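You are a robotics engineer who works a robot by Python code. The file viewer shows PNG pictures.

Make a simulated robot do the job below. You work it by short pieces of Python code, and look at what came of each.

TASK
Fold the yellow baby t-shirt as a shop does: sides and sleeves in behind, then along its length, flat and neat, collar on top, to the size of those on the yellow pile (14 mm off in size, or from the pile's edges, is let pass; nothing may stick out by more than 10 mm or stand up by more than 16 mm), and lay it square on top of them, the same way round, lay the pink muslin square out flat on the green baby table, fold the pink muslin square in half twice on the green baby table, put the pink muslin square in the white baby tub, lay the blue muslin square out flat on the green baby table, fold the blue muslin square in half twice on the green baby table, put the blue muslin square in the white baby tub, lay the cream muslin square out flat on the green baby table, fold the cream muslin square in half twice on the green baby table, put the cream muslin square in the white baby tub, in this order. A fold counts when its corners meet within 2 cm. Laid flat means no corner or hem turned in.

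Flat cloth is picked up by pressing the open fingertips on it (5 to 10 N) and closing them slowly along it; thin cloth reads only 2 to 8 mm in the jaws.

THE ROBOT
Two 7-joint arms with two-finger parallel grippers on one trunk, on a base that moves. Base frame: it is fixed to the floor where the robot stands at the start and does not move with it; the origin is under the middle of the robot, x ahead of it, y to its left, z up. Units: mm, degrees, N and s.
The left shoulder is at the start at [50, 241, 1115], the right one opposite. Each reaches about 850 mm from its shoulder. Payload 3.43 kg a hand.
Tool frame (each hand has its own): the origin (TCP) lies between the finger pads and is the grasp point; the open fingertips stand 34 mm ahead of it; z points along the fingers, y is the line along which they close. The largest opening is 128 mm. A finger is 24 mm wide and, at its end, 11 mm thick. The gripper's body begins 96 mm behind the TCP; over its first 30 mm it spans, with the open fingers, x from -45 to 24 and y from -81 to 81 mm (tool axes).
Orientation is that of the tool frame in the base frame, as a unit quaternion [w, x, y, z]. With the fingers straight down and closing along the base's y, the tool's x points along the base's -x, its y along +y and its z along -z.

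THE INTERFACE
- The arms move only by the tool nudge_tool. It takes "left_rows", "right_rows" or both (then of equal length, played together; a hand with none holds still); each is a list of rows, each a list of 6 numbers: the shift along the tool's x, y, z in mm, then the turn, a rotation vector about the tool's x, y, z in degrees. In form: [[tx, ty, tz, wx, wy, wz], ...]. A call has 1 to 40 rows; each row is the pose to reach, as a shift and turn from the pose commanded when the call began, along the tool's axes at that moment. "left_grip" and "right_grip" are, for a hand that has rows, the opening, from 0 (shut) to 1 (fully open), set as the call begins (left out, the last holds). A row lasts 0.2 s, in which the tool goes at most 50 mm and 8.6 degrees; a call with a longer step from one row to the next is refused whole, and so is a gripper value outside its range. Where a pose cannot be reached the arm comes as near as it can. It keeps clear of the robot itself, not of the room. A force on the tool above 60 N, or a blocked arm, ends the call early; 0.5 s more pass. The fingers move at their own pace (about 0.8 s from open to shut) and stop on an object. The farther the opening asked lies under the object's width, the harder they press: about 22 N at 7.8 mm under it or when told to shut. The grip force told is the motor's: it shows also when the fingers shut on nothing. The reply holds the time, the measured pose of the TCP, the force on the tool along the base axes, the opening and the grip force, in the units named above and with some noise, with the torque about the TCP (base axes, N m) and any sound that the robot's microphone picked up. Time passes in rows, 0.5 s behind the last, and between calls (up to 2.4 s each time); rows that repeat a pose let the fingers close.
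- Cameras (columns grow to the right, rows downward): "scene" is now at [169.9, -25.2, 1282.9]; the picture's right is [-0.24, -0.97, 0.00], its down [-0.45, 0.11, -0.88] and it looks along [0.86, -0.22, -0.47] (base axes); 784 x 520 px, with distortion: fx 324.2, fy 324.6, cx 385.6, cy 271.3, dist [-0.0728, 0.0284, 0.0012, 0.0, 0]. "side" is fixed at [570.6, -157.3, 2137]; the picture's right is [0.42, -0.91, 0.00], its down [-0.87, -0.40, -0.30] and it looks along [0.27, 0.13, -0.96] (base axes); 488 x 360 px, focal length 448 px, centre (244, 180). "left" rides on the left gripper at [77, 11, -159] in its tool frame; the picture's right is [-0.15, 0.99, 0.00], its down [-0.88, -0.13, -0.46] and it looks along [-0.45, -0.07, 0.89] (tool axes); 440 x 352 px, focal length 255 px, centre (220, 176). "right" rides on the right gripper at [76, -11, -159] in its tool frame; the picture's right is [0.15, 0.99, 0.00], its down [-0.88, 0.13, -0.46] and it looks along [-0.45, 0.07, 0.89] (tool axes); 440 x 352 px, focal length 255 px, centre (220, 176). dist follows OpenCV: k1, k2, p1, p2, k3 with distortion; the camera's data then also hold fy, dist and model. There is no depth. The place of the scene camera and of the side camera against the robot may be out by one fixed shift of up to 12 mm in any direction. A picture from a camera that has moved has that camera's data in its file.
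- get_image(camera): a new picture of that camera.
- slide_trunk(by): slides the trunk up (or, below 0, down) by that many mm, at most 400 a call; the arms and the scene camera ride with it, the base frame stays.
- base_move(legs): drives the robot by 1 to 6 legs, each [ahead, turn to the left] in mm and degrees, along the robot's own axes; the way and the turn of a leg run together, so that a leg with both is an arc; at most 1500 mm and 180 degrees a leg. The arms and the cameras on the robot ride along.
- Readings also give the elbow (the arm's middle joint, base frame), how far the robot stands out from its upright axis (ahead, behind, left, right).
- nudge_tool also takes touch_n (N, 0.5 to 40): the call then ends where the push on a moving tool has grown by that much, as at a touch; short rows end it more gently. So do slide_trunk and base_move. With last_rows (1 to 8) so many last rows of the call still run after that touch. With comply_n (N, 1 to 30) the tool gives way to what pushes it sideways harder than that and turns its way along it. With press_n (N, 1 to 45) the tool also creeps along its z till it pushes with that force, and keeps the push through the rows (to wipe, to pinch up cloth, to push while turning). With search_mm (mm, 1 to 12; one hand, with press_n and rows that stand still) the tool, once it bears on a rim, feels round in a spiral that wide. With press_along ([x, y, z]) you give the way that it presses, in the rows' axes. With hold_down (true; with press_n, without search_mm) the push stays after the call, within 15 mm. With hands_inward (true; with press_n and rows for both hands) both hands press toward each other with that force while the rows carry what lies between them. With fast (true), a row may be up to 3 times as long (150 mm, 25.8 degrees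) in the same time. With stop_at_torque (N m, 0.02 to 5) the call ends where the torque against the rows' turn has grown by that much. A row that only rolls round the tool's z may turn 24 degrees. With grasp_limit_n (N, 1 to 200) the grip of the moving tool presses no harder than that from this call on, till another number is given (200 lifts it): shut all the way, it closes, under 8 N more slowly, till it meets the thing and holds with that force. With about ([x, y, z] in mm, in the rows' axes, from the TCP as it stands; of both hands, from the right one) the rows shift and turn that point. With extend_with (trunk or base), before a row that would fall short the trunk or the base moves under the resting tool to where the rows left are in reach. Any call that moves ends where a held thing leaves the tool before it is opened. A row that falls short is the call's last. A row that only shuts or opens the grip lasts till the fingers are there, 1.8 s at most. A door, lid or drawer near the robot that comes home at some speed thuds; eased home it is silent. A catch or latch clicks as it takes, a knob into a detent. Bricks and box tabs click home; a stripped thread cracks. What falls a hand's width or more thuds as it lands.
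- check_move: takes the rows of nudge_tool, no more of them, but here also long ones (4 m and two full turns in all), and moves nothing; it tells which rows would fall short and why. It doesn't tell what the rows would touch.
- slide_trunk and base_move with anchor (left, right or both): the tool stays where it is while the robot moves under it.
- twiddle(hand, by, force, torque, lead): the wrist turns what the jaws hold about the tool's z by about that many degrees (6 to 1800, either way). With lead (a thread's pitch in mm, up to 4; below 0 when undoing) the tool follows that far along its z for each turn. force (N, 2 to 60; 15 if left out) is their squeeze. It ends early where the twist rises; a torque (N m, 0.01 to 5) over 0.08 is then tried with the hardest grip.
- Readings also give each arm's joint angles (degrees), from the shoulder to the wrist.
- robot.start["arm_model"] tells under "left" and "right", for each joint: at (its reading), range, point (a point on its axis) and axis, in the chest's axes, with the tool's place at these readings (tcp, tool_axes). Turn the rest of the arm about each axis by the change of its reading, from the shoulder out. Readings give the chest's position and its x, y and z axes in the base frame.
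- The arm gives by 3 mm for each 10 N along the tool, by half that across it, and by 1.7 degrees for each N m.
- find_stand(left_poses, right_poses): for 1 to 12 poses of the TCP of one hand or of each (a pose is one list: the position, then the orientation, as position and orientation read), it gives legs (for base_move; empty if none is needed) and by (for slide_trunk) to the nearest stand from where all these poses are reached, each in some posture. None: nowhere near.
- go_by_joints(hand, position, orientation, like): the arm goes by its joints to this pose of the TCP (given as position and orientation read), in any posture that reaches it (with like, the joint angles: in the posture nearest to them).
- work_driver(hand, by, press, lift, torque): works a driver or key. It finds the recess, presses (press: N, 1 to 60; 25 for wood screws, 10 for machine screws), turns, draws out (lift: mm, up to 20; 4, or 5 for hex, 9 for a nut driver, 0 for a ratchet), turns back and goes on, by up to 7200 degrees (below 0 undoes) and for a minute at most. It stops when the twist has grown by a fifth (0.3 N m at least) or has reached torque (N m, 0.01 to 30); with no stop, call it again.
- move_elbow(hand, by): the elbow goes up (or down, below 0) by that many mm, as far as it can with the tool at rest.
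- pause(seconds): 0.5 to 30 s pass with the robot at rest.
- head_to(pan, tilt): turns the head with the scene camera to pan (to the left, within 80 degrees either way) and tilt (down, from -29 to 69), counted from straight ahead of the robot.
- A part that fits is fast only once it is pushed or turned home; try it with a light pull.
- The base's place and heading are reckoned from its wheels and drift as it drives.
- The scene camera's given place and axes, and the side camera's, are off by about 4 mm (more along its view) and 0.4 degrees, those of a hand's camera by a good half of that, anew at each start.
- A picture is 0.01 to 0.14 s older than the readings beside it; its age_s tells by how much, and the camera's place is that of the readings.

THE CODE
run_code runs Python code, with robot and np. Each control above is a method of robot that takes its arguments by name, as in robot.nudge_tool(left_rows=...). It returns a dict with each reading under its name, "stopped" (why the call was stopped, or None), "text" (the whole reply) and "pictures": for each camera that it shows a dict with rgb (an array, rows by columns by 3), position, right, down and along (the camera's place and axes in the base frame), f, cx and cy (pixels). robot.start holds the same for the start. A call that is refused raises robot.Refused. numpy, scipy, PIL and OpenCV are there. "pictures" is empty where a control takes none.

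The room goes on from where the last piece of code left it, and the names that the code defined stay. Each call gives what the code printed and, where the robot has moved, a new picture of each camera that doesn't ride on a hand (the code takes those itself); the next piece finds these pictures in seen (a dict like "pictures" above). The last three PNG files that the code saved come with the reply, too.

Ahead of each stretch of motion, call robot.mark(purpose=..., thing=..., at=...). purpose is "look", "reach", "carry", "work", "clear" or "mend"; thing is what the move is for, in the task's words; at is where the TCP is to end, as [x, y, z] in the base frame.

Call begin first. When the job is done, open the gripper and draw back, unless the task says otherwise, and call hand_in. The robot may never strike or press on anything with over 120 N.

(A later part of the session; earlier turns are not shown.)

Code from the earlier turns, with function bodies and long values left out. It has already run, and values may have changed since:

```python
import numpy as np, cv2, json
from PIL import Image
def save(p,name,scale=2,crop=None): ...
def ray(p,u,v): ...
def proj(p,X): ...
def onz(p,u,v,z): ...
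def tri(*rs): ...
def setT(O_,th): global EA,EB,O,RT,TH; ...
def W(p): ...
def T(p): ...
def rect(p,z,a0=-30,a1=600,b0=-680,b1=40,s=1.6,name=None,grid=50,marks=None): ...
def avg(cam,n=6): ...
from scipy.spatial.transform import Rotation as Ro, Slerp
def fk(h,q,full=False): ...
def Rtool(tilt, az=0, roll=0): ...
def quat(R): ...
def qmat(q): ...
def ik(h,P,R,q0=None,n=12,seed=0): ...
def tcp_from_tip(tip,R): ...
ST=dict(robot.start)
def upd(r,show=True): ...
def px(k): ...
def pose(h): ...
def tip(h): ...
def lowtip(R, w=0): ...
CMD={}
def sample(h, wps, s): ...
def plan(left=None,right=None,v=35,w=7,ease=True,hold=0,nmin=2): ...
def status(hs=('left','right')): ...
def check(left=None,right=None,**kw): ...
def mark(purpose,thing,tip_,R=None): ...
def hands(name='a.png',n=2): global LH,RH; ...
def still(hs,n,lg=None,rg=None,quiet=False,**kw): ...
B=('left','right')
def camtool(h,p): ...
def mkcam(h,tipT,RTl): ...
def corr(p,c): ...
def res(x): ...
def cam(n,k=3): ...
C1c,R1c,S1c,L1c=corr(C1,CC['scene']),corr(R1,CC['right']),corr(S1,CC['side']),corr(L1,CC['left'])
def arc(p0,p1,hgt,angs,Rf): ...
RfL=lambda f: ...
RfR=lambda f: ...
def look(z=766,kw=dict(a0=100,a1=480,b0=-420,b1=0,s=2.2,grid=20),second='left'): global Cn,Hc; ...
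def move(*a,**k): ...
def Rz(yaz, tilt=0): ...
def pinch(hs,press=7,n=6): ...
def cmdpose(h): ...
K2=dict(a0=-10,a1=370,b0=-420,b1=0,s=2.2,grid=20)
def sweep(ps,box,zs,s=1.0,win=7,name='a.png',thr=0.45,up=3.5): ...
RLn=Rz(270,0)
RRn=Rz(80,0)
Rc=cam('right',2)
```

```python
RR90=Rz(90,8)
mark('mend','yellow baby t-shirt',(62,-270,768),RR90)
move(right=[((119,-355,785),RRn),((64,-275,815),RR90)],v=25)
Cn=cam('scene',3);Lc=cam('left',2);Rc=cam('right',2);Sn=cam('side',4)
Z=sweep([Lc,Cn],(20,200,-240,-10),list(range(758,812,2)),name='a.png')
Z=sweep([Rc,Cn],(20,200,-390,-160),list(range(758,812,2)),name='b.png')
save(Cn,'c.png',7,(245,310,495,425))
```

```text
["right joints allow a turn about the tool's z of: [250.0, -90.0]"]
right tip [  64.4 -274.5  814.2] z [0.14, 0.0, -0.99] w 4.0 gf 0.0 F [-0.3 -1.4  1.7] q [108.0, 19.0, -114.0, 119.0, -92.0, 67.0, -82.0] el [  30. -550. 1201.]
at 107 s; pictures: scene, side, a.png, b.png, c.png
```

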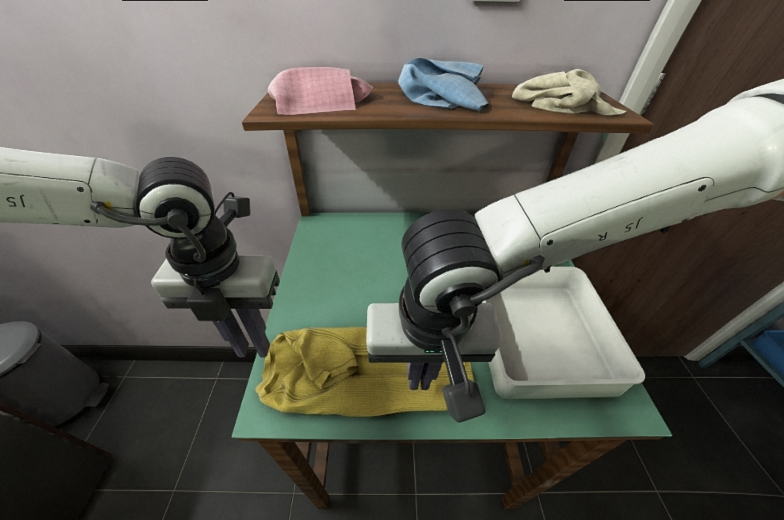

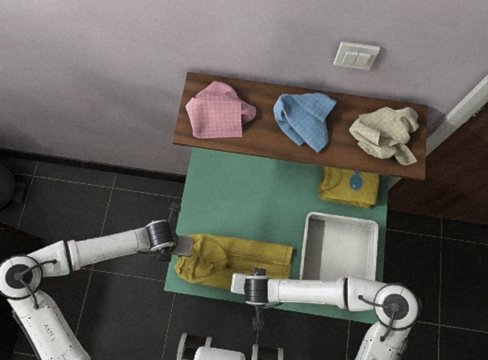

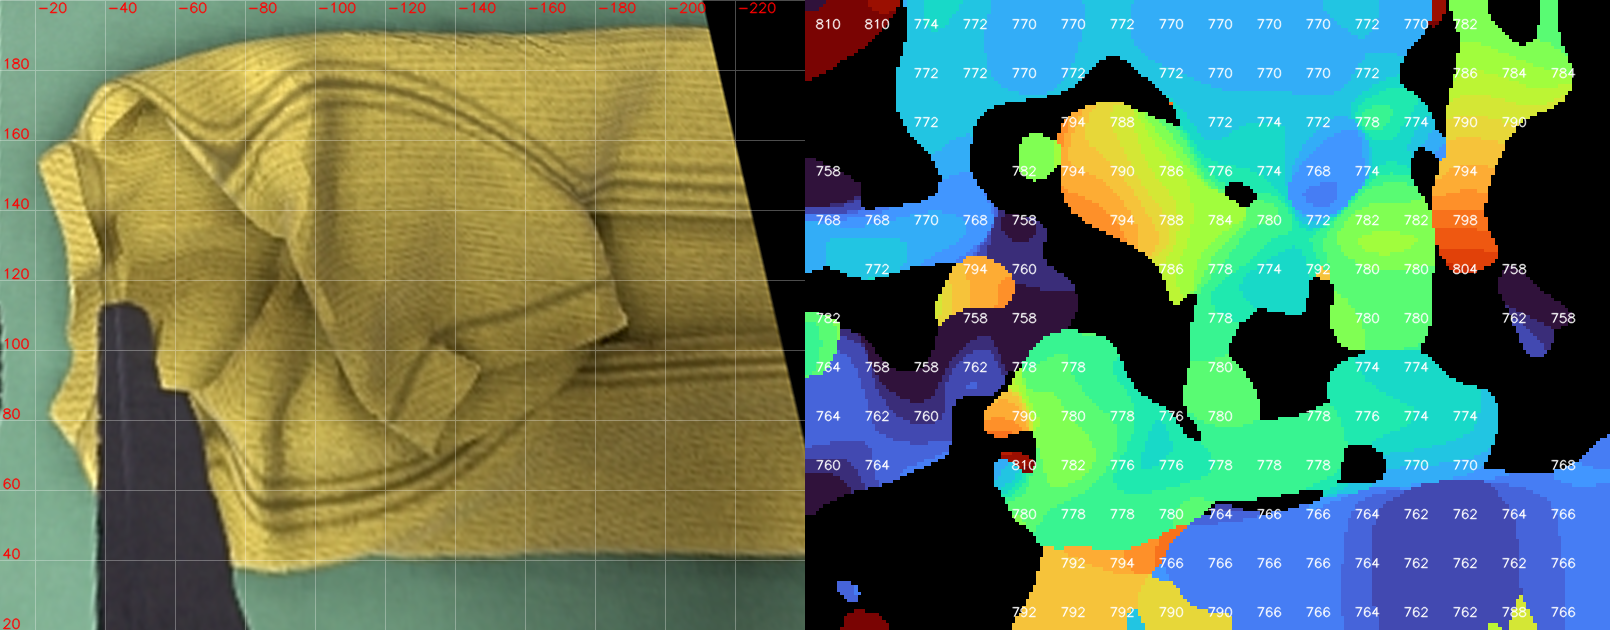

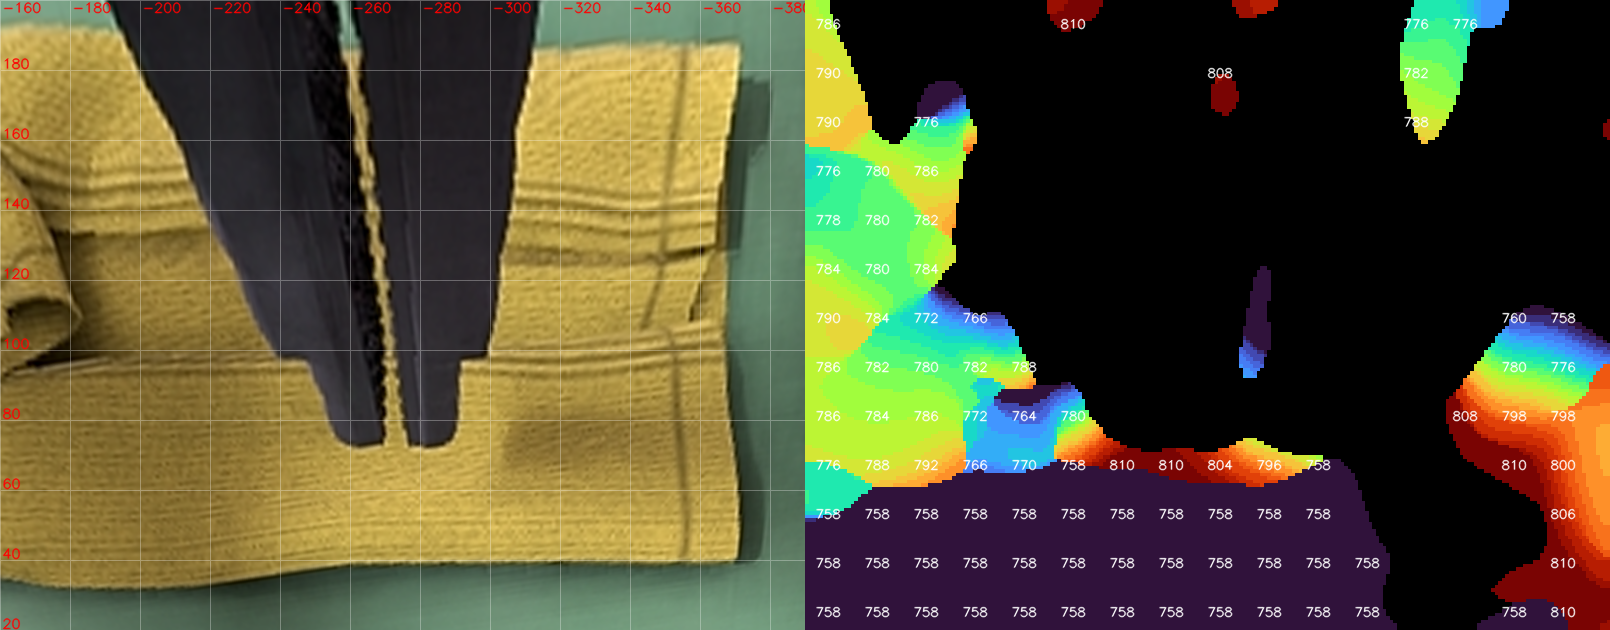

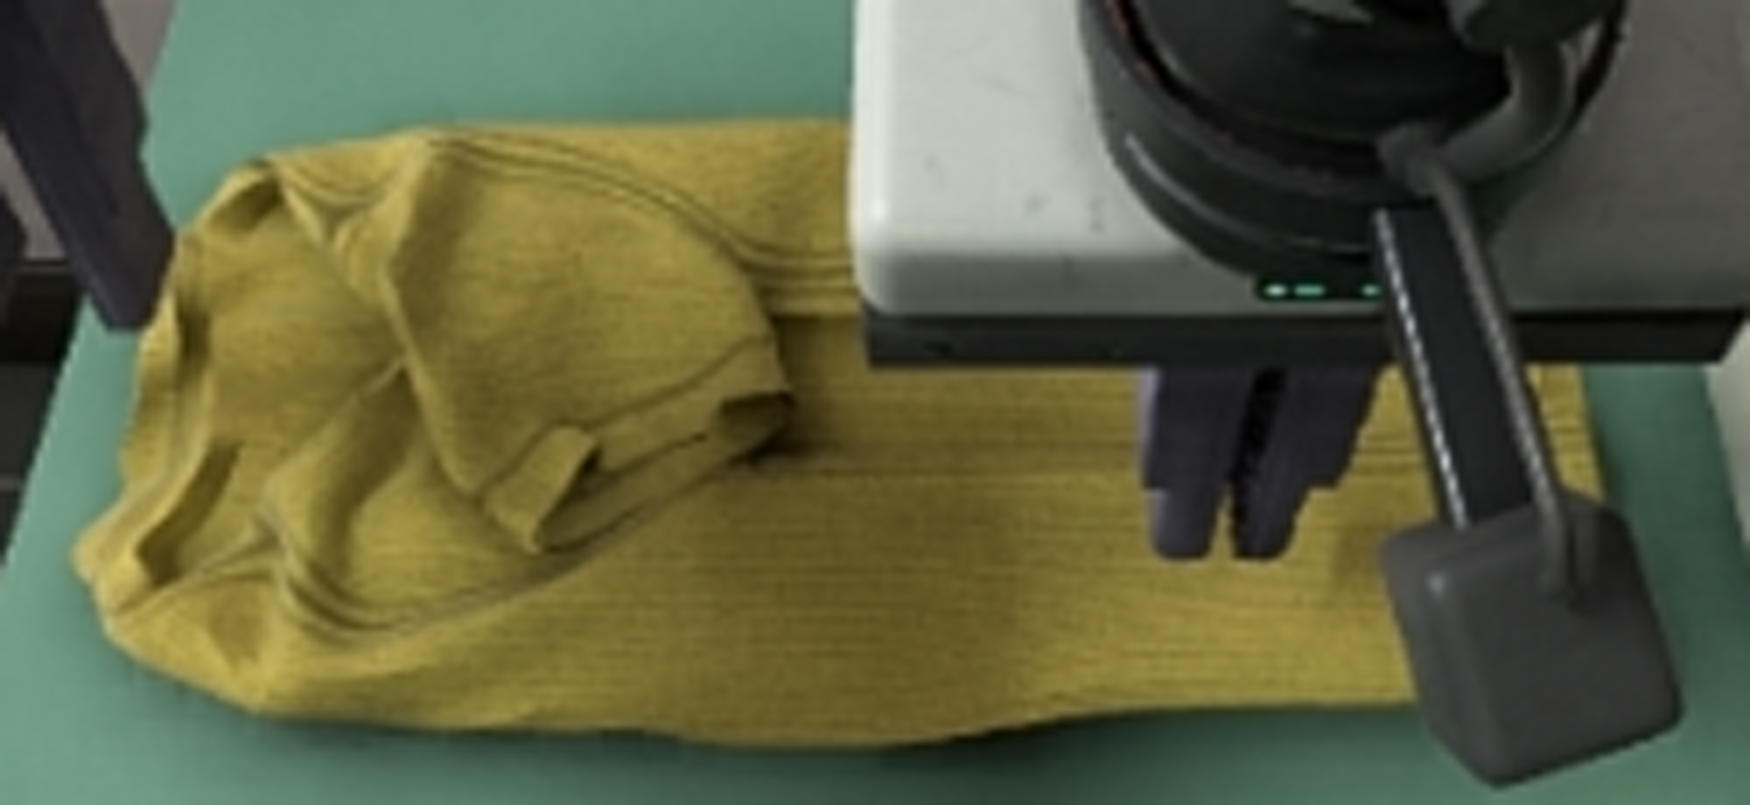

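```python
RR90=Rz(90,3)
mark('mend','yellow baby t-shirt',(118,-328,764),RR90)
move(right=[((118,-318,795),RR90),((118,-318,763.5),RR90),((118,-328,763.5),RR90)],v=18)
def pat(h,pts,R,zu=797,zd=767,v=24,**k):
    wp=[]
    for p in pts:
        q=p[2:4] if len(p)>2 else p[:2]
        wp+=[((p[0],p[1],zu),R),((q[0],q[1],zd),R),((q[0],q[1],zu-6),R)]
    return move(**{h:wp},v=v,**k)
mark('mend','yellow baby t-shirt',(156,-68,767),RLn)
pat('left',[(152,-73,156,-67),(64,-62,59,-60)],RLn,zu=806,lg=26)
move(left=[((110,-30,820),RLn)],v=25,quiet=True)
Cn=cam('scene',3);Lc=cam('left',2);Rc=cam('right',2)
Z=sweep([Lc,Cn],(20,200,-240,-10),list(range(758,812,2)),name='a.png')
save(Cn,'c.png',7,(245,310,495,425))
```

```text
["right joints allow a turn about the tool's z of: [270.0, -70.0]"]
right tip [ 118.3 -327.9  763.1] z [0.05, 0.01, -1.0] w 4.0 gf 0.1 F [-0.8  0.4  1.1] q [100.0, 27.0, -118.0, 107.0, -91.0, 64.0, -101.0] el [  24. -590. 1160.]
["left joints allow a turn about the tool's z of: [250.0, -100.0]"]
left tip [ 59.  -59.9 799.9] z [0.0, 0.01, -1.0] w 25.8 gf 0.0 F [ 0.5 -1.4  0. ] q [111.0, 40.0, -123.0, 123.0, -87.0, 66.0, 78.0] el [ -17.  201. 1194.]
["left joints allow a turn about the tool's z of: [230.0, -110.0]"]
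at 114 s; pictures: scene, side, a.png, c.png
```

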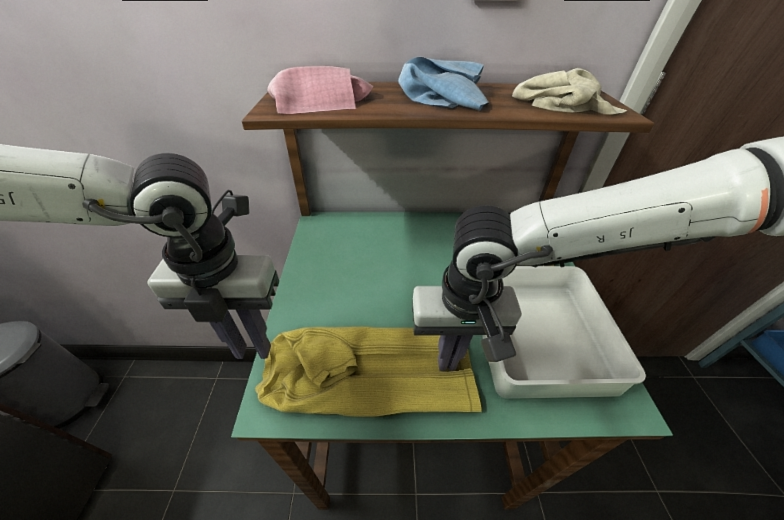

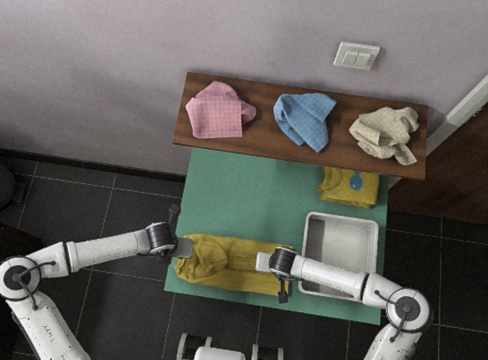

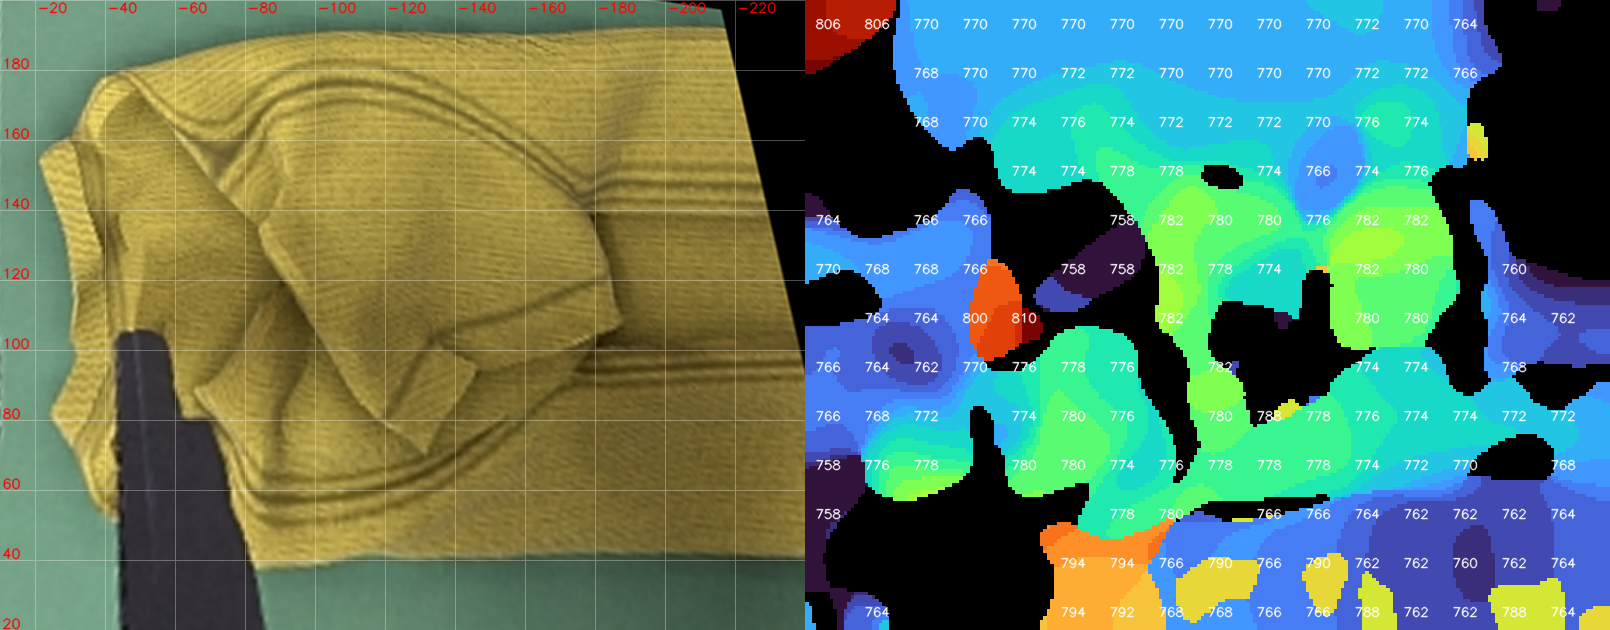

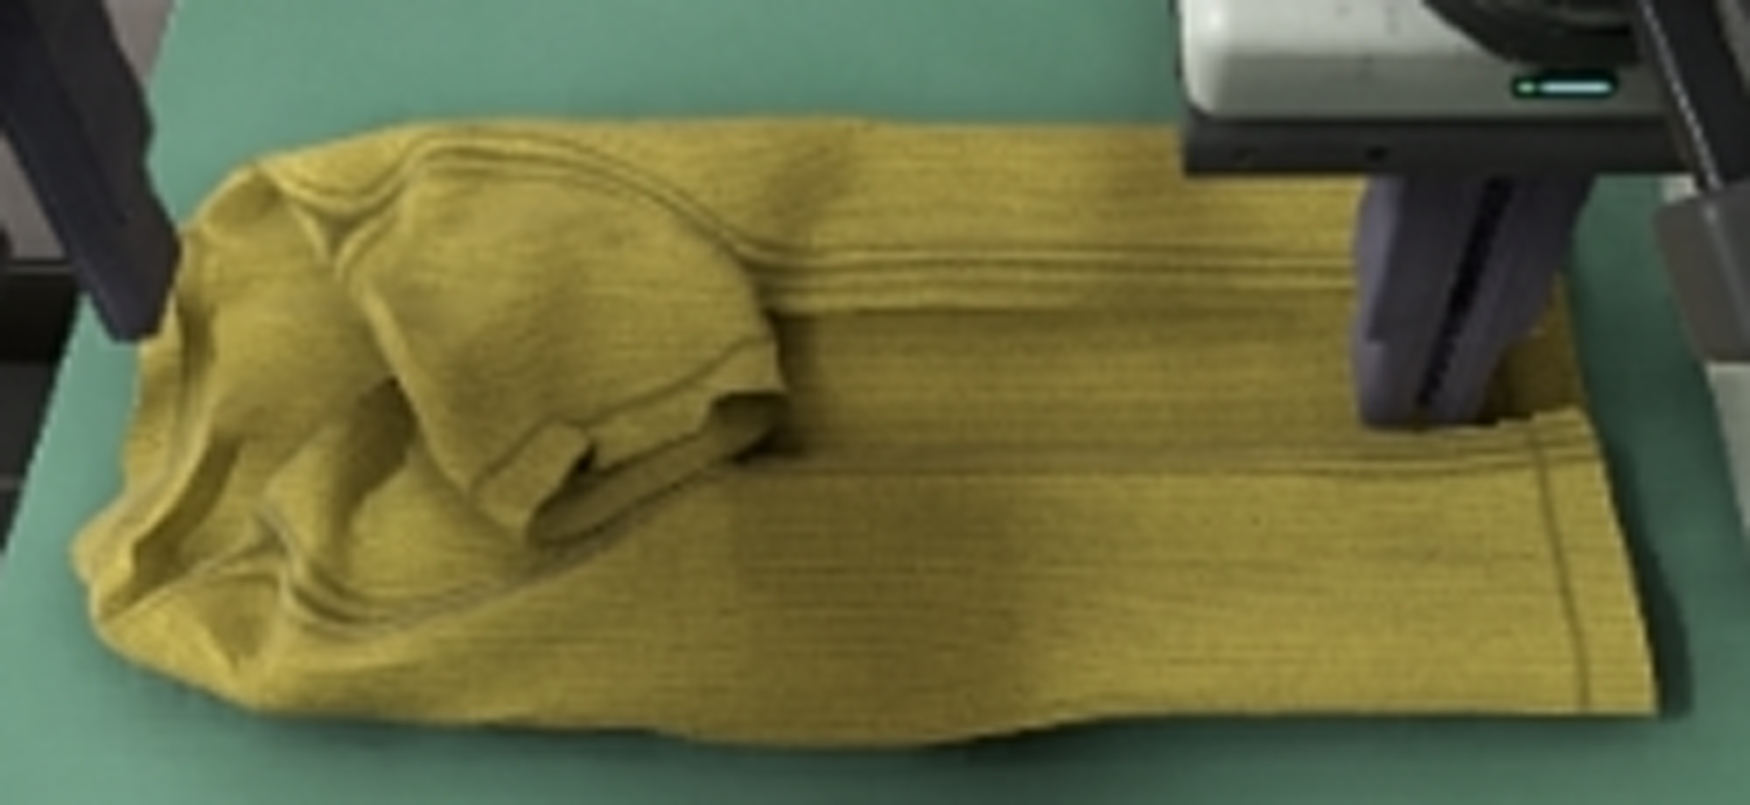

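```python
def seq(segs,lg=None,rg=None,quiet=False,**kw):
    # segs: list of dict(left=wps,right=wps,v=,w=,hold=); one call, every segment's end is really reached
    hs=[h for h in B if any(h in s for s in segs)]
    for h in hs:
        if CMD.get(h) is not None and np.linalg.norm(pose(h)[0]-CMD[h][0])>1.2 and abs(ST[h+'_ft_force'][2])<2.5: CMD[h]=None
    start={h:cmdpose(h) for h in hs}; saved=dict(CMD); poses={h:[] for h in hs}
    for h in hs: CMD[h]=start[h]
    for s in segs:
        s=dict(s); cur={h:CMD[h] for h in hs}
        rows,ends=plan(**s); n=len(next(iter(rows.values())))
        for h in hs:
            p0,R0=cur[h]
            if h in ends:
                poses[h]+=[(p0+R0@np.array(r[:3]),R0@Ro.from_rotvec(np.radians(r[3:])).as_matrix()) for r in rows[h+'_rows']]; CMD[h]=ends[h]
            else: poses[h]+=[cur[h]]*n
    N=len(poses[hs[0]]); i=0
    while i<N:
        a={}
        for h in hs:
            p0,R0=start[h] if i==0 else poses[h][i-1]
            a[h+'_rows']=[[float(round(x,2)) for x in np.r_[R0.T@(p-p0),np.degrees(Ro.from_matrix(R0.T@R).as_rotvec())]] for p,R in poses[h][i:i+40]]
        if lg is not None and i==0: a['left_grip']=float(lg/128)
        if rg is not None and i==0: a['right_grip']=float(rg/128)
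        r=upd(robot.nudge_tool(**a,**kw)); i+=40
        ex=[l for l in r['text'].split('\n') if l.split(':')[0] not in robot.start and 'joints allow' not in l and 'mean force' not in l]
        if ex: print(ex)
        if r['stopped']: break
    for h in hs:
        err=np.linalg.norm(pose(h)[0]-CMD[h][0])
        if r['stopped'] or err>4: print(h,'off by',round(err,1)); CMD[h]=None
    if not quiet: print('t',ST['t'],'rows',N); status(hs)
    return r
def patsegs(h,pts,R,zu=797,zd=767,v=30):
    sg=[];prev=None
    for p in pts:
        q=p[2:4] if len(p)>2 else p[:2]
        wp=([((prev[0],prev[1],zu-8),R)] if prev is not None else [])+[((p[0],p[1],zu),R),((p[0]*.7+q[0]*.3,p[1]*.7+q[1]*.3,zd+6),R),((q[0],q[1],zd),R)]
        sg.append({h:wp,'v':v,'hold':1}); prev=q
    sg.append({h:[((prev[0],prev[1],zu),R)],'v':v}); return sg
mark('mend','yellow baby t-shirt',(56,-58,767),RLn)
seq(patsegs('left',[(68,-60,56,-57),(62,-130,55,-130)],RLn,zu=803,zd=766.5))
Cn=cam('scene',3);Lc=cam('left',2)
save(Lc,'a.png',3)
save(Cn,'c.png',7,(245,310,495,425))
```

```text
t 118.4 rows 19
left tip [  54.3 -129.4  802. ] z [-0.0, 0.01, -1.0] w 25.8 gf 0.1 F [ 1.1 -0.3  1.5] q [108.0, 27.0, -118.0, 118.0, -84.0, 65.0, 87.0] el [  18.  139. 1197.]
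at 118 s; pictures: scene, side, a.png, c.png
```

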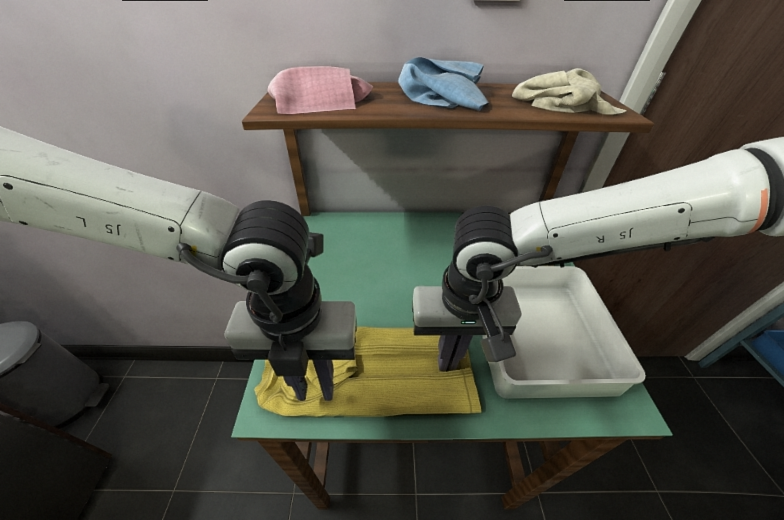

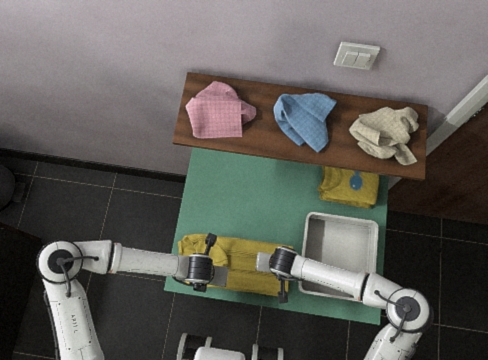

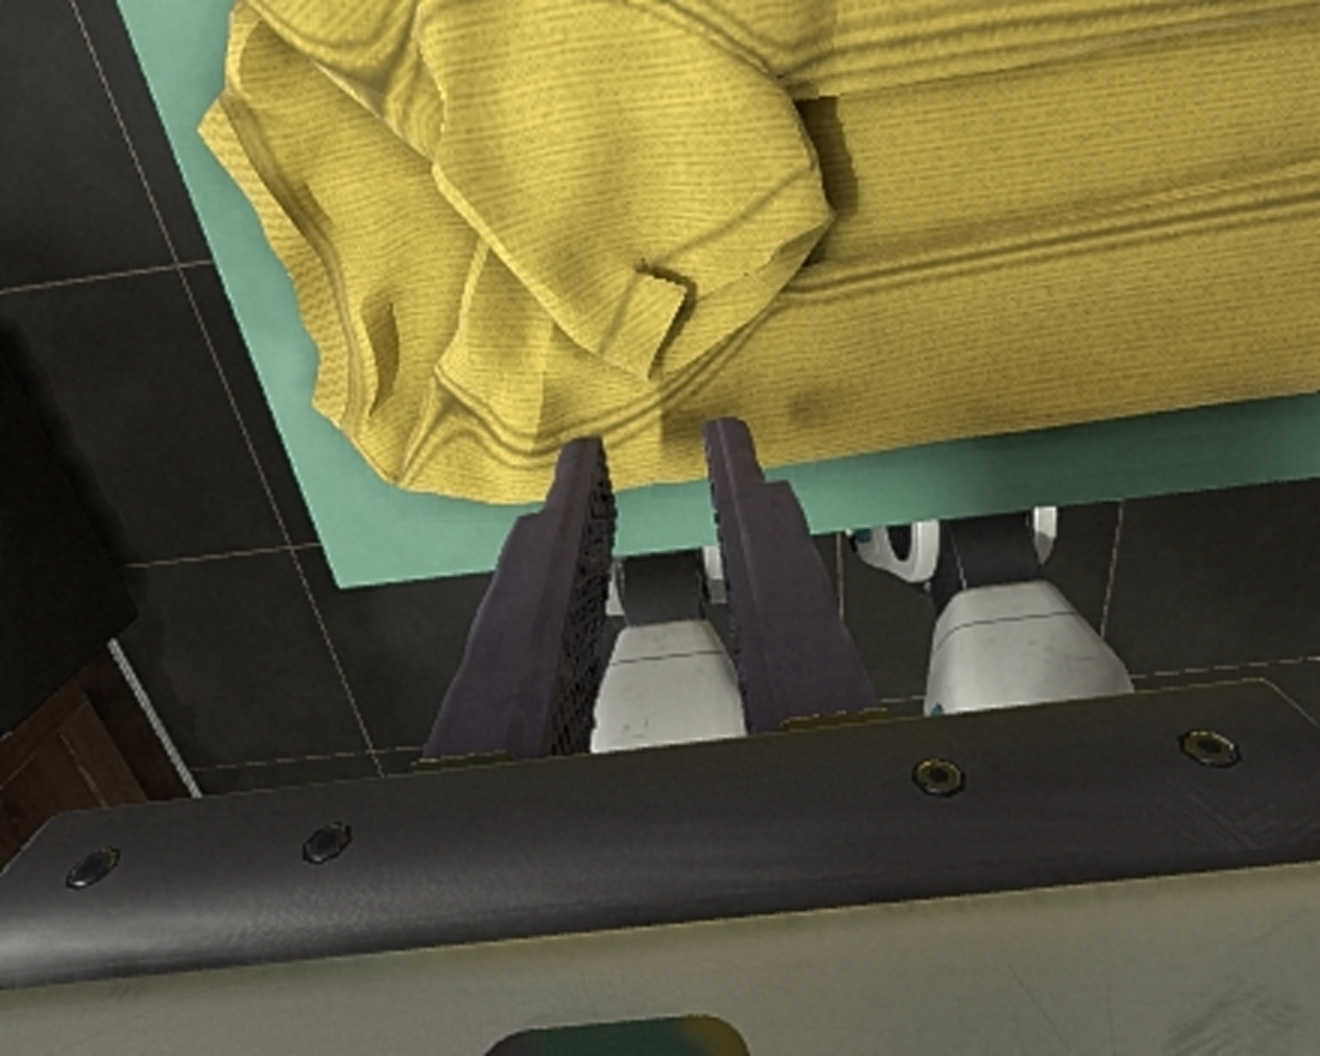

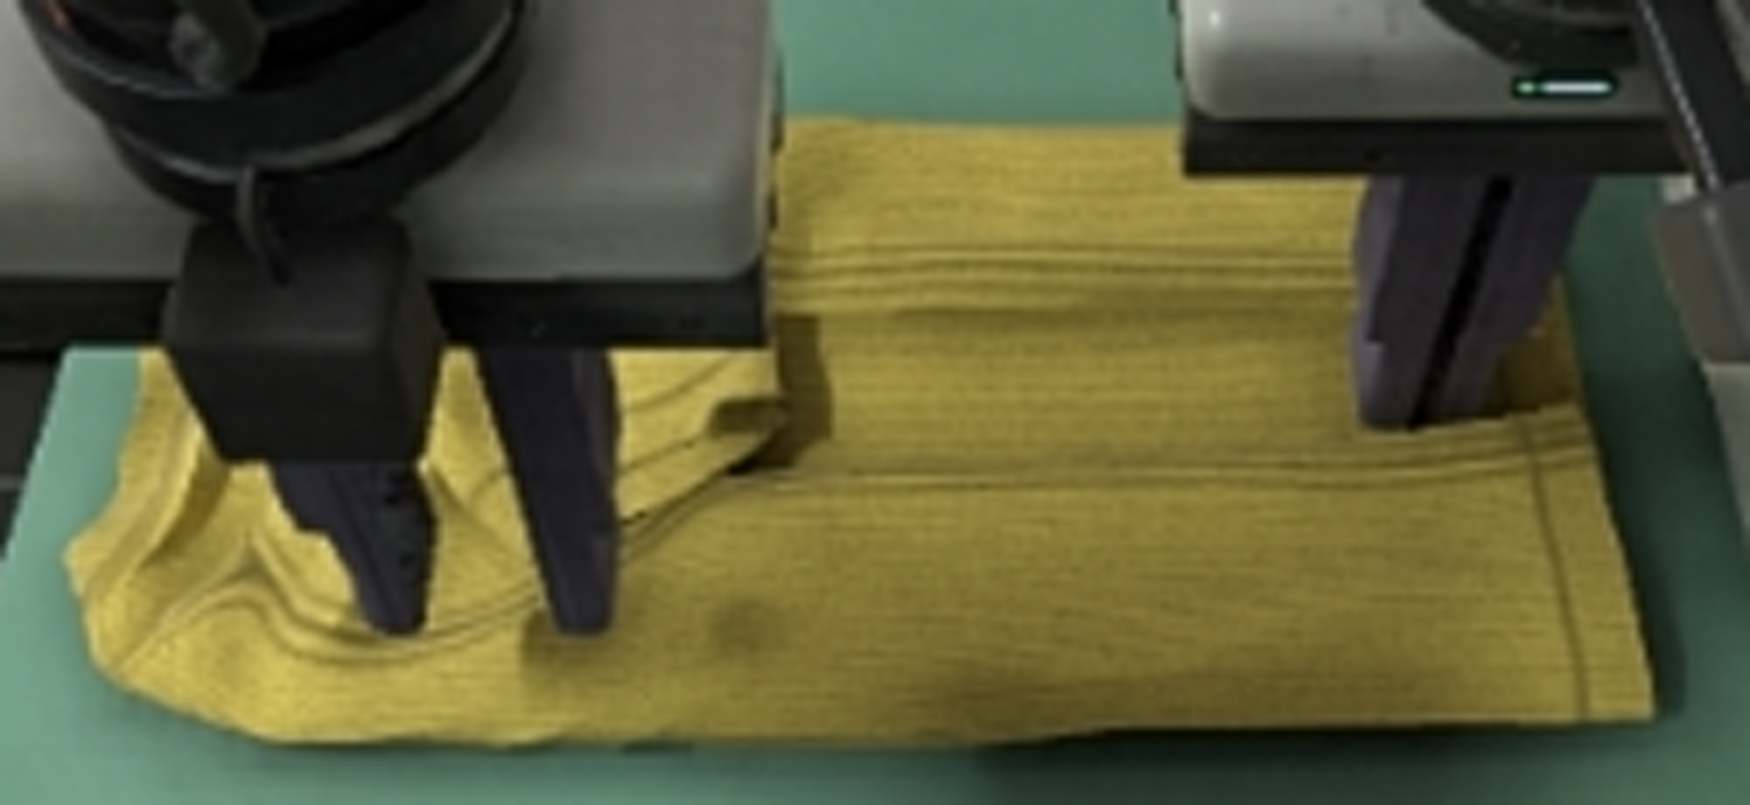

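```python
Rc=cam('right',2); Pw=np.array(ST['right_position']); Rw=qmat(ST['right_orientation'])
for uv in [(612,415),(604,462),(582,467),(567,505),(555,580),(532,645),(520,695),(715,425),(726,482),(752,490),(765,520),(790,620),(820,730)]:
    o,d=ray(Rc,uv[0]/3,uv[1]/3); o=Rw.T@(o-Pw); d=Rw.T@d; print(uv,(o+d*(12-o[0])/d[0]))
kw=dict(a0=20,a1=320,b0=-470,b1=-330,s=3,grid=10)
Image.fromarray(np.hstack([rect(p,z,**kw) for z in (825,835) for p in (C1c,Rc)])).save('a.png')
save(Rc,'b.png',3)
```

```text
(612, 415) [ 12.  -14.1  20.3]
(604, 462) [ 12.  -14.1 -10. ]
(582, 467) [ 12.  -18.4 -14.2]
(567, 505) [ 12.  -19.5 -32.7]
(555, 580) [ 12.  -18.5 -59.1]
(532, 645) [ 12.  -19.5 -76.1]
(520, 695) [ 12.  -19.4 -86.3]
(715, 425) [12.  11.9 23.7]
(726, 482) [ 12.   11.9 -11.8]
(752, 490) [ 12.   17.3 -14.2]
(765, 520) [ 12.   18.3 -27.8]
(790, 620) [ 12.   18.  -62.1]
(820, 730) [ 12.   18.  -86.4]
at 118 s; pictures: a.png, b.png
```

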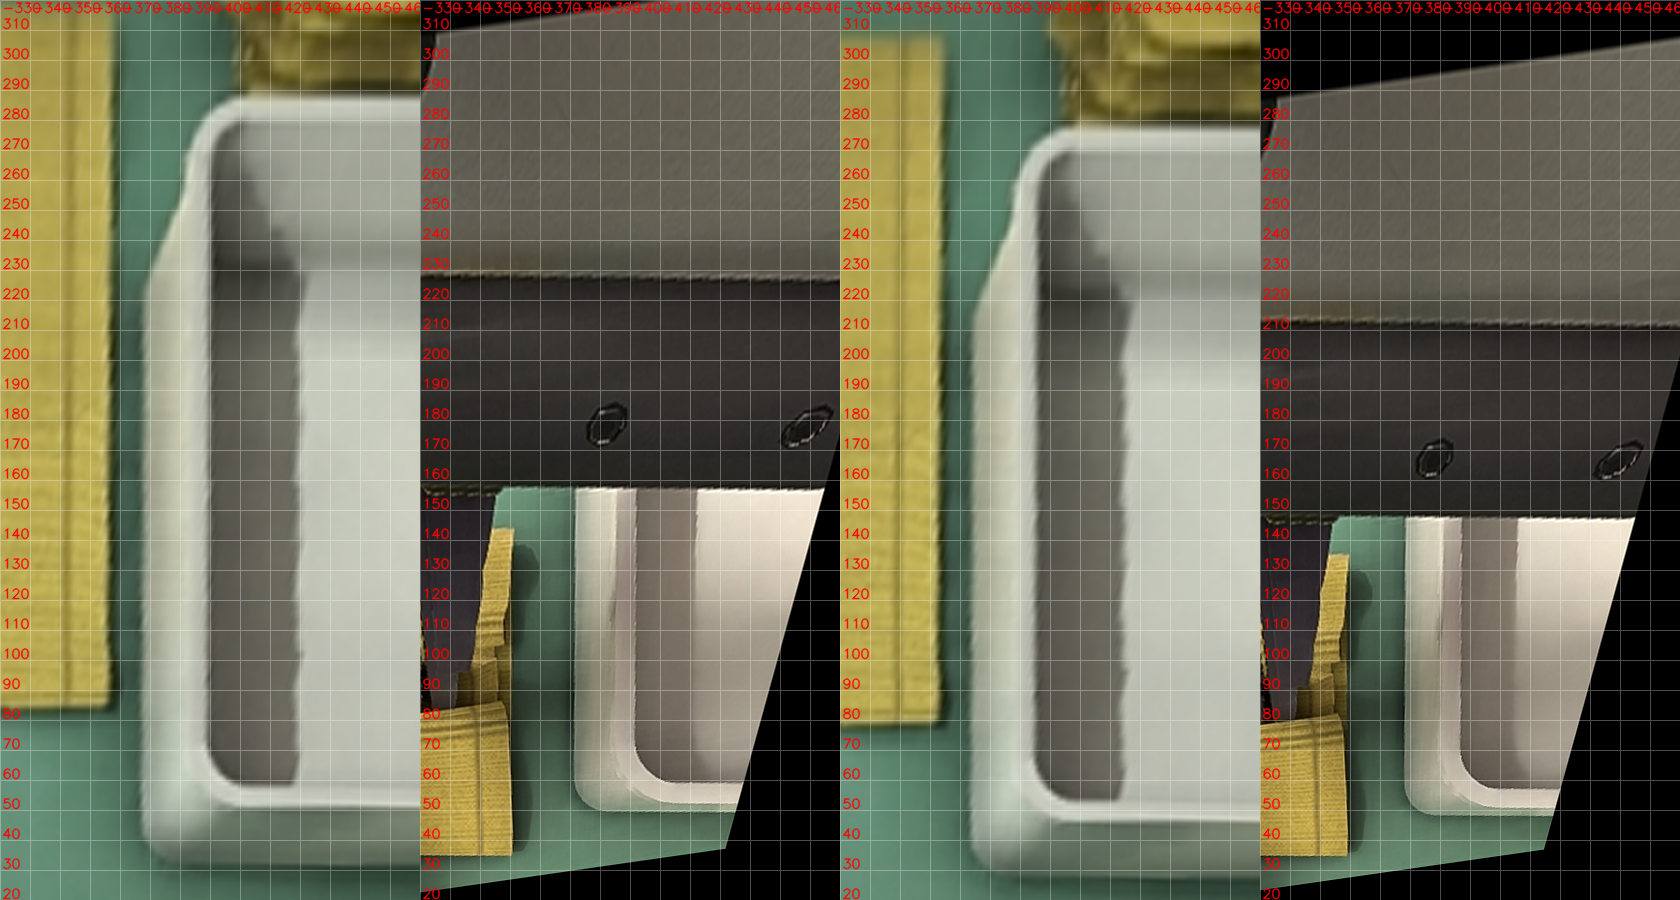

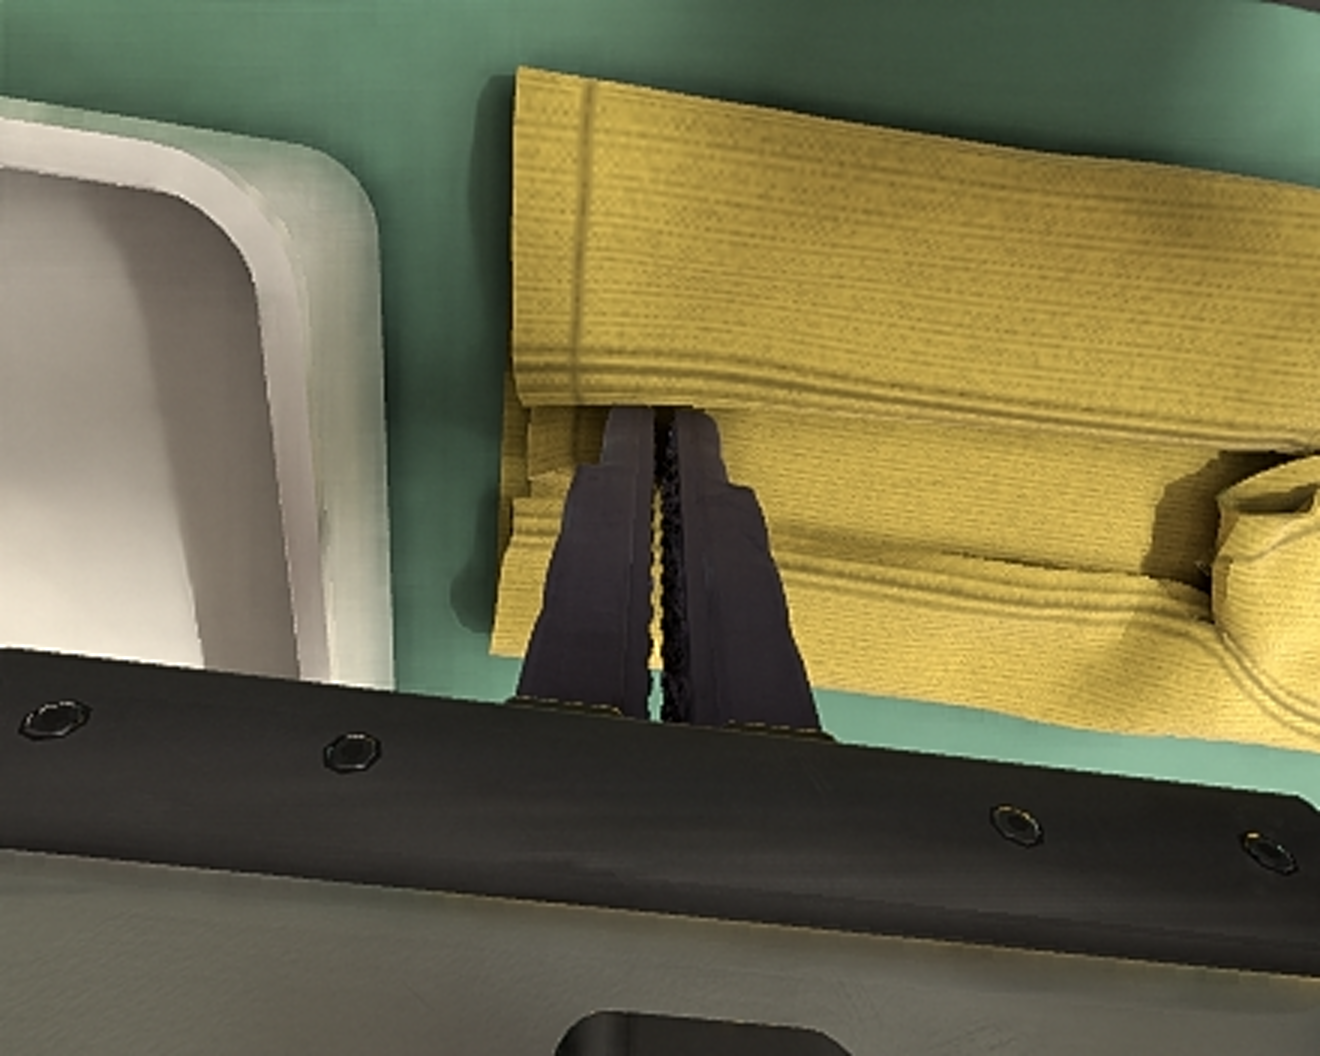

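```python
def Ra(phi): return Ro.from_euler('x',phi,degrees=True).as_matrix()
def Rb(phi): return Ro.from_euler('y',-phi,degrees=True).as_matrix()   # >0 leans the fingers away from the robot
RLh=Rz(270,2); RRh=Rz(90,8)
print(RLh[:,2],RRh[:,2])
mark('reach','yellow baby t-shirt',(53,-357,763),RRh)
Lw=[((90,-140,825),RLh),((190,-240,825),RLh),((175,-352,800),RLh)]; Rw_=[((116,-328,800),RR90),((58,-345,812),RRh),((53,-352,800),RRh)]
check(left=Lw,right=Rw_)
move(left=Lw,right=Rw_,lg=28,rg=28,v=32)
Lc=cam('left',2);Rc=cam('right',2)
kw=dict(a0=10,a1=220,b0=-430,b1=-290,s=4.5,grid=10)
Image.fromarray(np.hstack([rect(p,766,**kw) for p in (Lc,Rc)])).save('a.png'); hands('b.png')
```

```text
[-0.  0. -1.] [ 0.1  0.  -1. ]
11 rows: every row is in reach
["left joints allow a turn about the tool's z of: [230.0, -100.0]", "right joints allow a turn about the tool's z of: [260.0, -80.0]"]
left tip [ 175.7 -352.3  800.6] z [-0.03, -0.0, -1.0] w 28.8 gf 0.0 F [-0.4 -0.7  1. ] q [89.0, -17.0, -100.0, 46.0, -82.0, 83.0, 64.0] el [  34.  -95. 1108.]
right tip [  53.4 -351.7  799.2] z [0.14, 0.0, -0.99] w 27.8 gf 0.0 F [ 0.1 -0.3  0.2] q [108.0, 34.0, -120.0, 129.0, -99.0, 66.0, -86.0] el [  -2. -626. 1190.]
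at 122 s; pictures: scene, side, a.png, b.png
```

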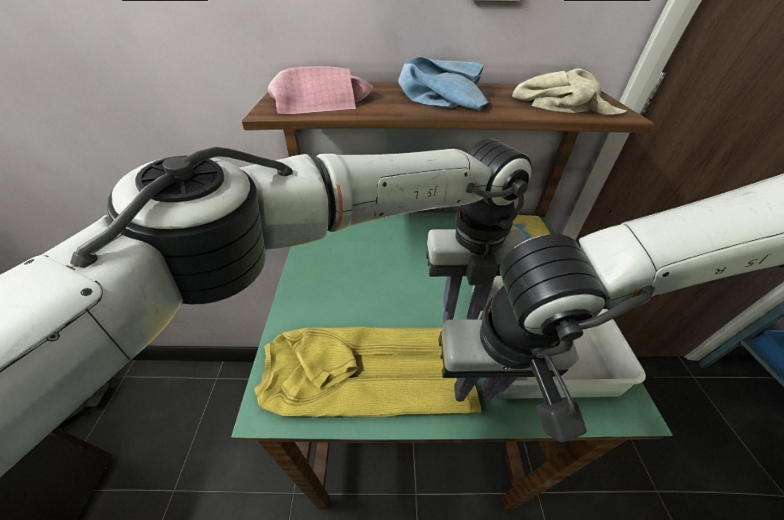

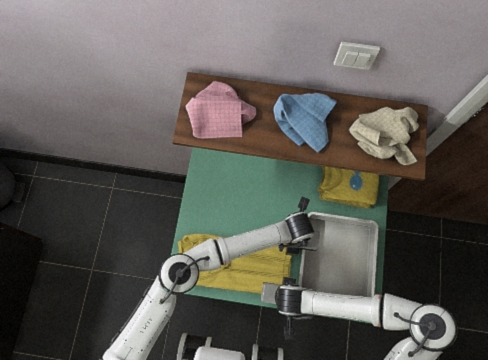

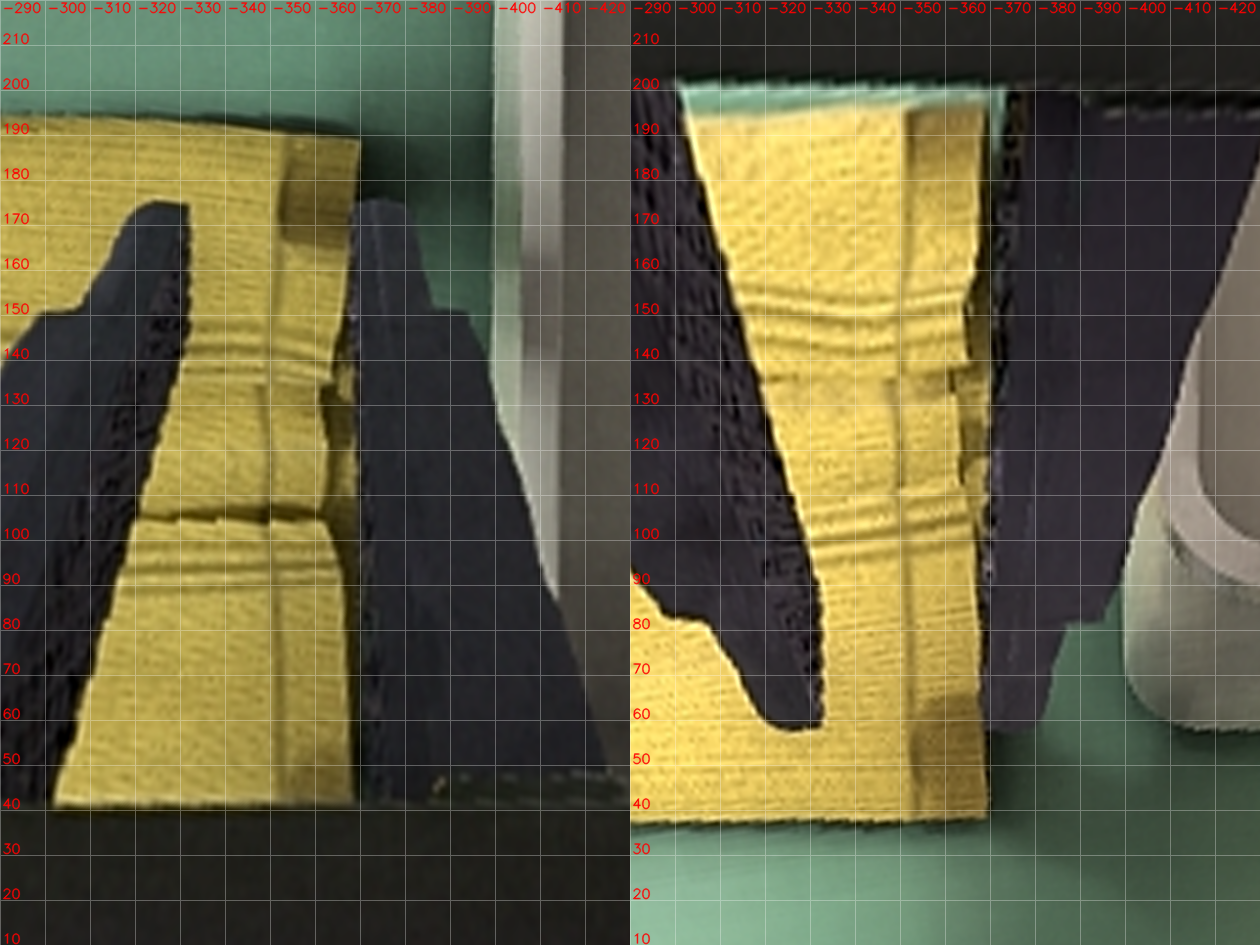

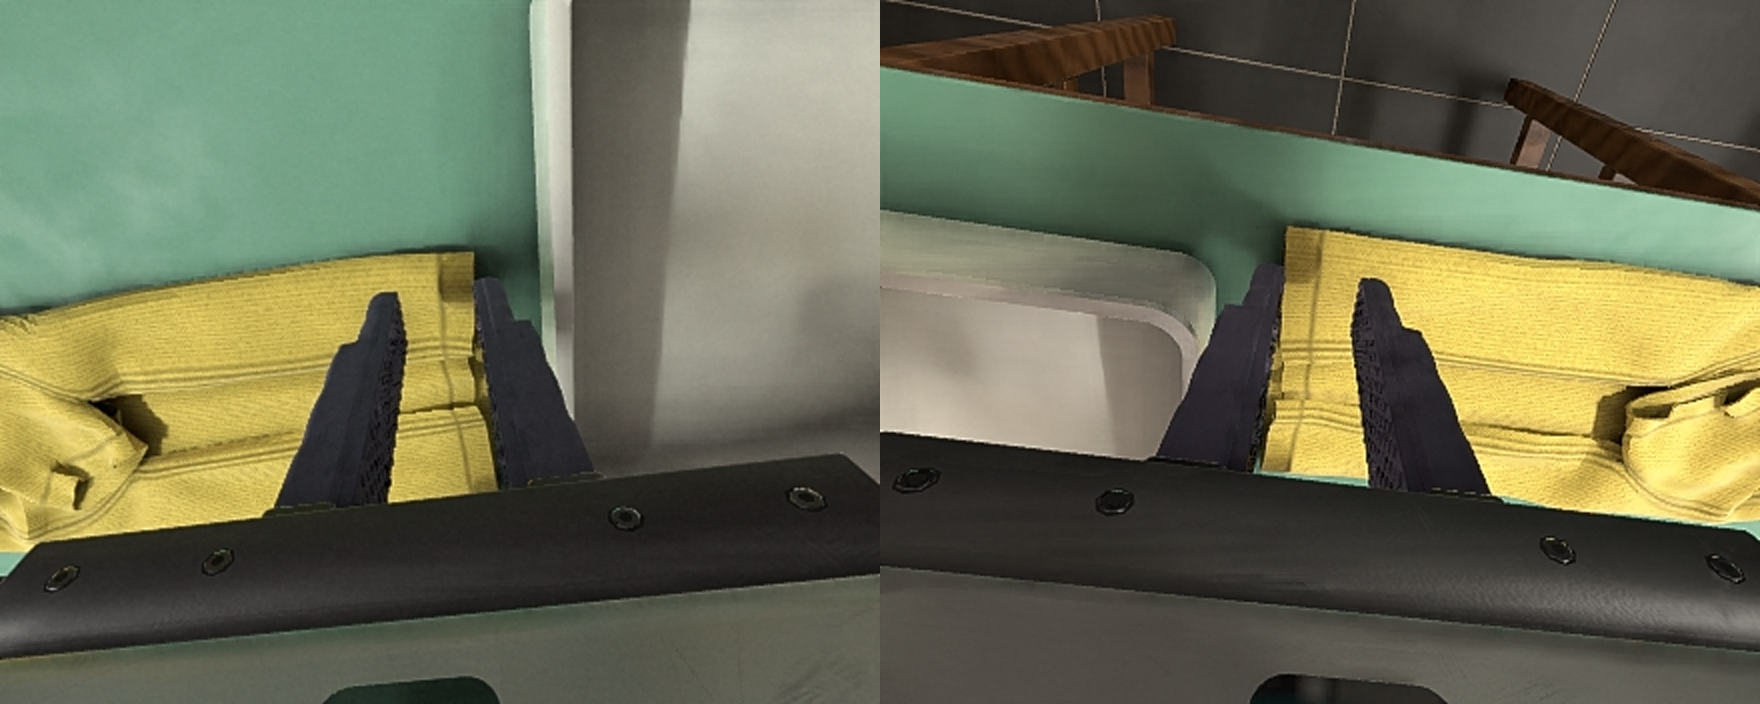

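```python
move(left=[((174,-358.5,785),RLh),((174,-358.5,766),RLh)],right=[((54,-358.5,785),RRh),((54,-358.5,767),RRh)],v=14)
pinch(B,press=8)
hands('a.png')
mark('work','yellow baby t-shirt',(54,-58,790),RRh)
move(left=[((174,-350,775),RLh),((174,-315,806),RLh)],right=[((54,-350,776),RRh),((54,-315,807),RRh)],v=18)
hands('b.png'); Cn=cam('scene',2); save(Cn,'c.png',5,(245,250,545,430))
```

```text
left off by 30.6
right off by 18.0
["left hand out of reach, approached as far as the arm can: row 2 (row 2: the arm would meet the robot's body; short by 10.0 mm and 0.0 degrees)", "left joints allow a turn about the tool's z of: [230.0, -40.0]", "right joints allow a turn about the tool's z of: [260.0, -90.0]"]
left tip [ 175.8 -354.8  796.3] z [-0.03, -0.0, -1.0] w 28.8 gf 0.1 F [ 0.5 -1.4  0. ] q [88.0, -18.0, -100.0, 45.0, -82.0, 83.0, 63.0] el [  32.  -98. 1106.]
right tip [  54.3 -358.2  785. ] z [0.14, 0.0, -0.99] w 27.8 gf 0.0 F [ 0.5 -0.9 -0.2] q [107.0, 34.0, -122.0, 128.0, -101.0, 64.0, -86.0] el [  -2. -627. 1186.]
['left_mean force: [0.25, -0.48, 1.31]', 'right_mean force: [0.85, 0.19, -0.63]']
['left_mean force: [0.19, -0.5, 1.4]', 'right_mean force: [0.59, 0.09, 0.64]']
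t 125.7
left tip [ 174.3 -354.9  777.4] z [-0.03, -0.0, -1.0] w 0.0 gf 17.1 F [ 0.6 -0.7  2.3] q [86.0, -18.0, -101.0, 44.0, -83.0, 81.0, 63.0] el [  31. -100. 1095.]
right tip [  57.2 -358.2  763.7] z [0.14, 0.0, -0.99] w 0.0 gf 17.0 F [-0.3 -1.3  6.8] q [104.0, 34.0, -124.0, 127.0, -105.0, 62.0, -85.0] el [   4. -624. 1173.]
closing took 2.0
["left joints allow a turn about the tool's z of: [230.0, -110.0]", "right joints allow a turn about the tool's z of: [260.0, -90.0]"]
left tip [ 174.8 -315.4  806.4] z [-0.03, -0.0, -1.0] w 0.0 gf 17.6 F [-0.3 -1.   0.9] q [91.0, -9.0, -100.0, 58.0, -82.0, 82.0, 66.0] el [  48.  -50. 1117.]
right tip [  54.1 -314.8  807.2] z [0.14, 0.0, -0.99] w 0.0 gf 17.4 F [ 0.5 -1.3 -0.6] q [108.0, 27.0, -117.0, 126.0, -96.0, 67.0, -82.0] el [  16. -591. 1195.]
at 127 s; pictures: scene, side, a.png, b.png, c.png
```

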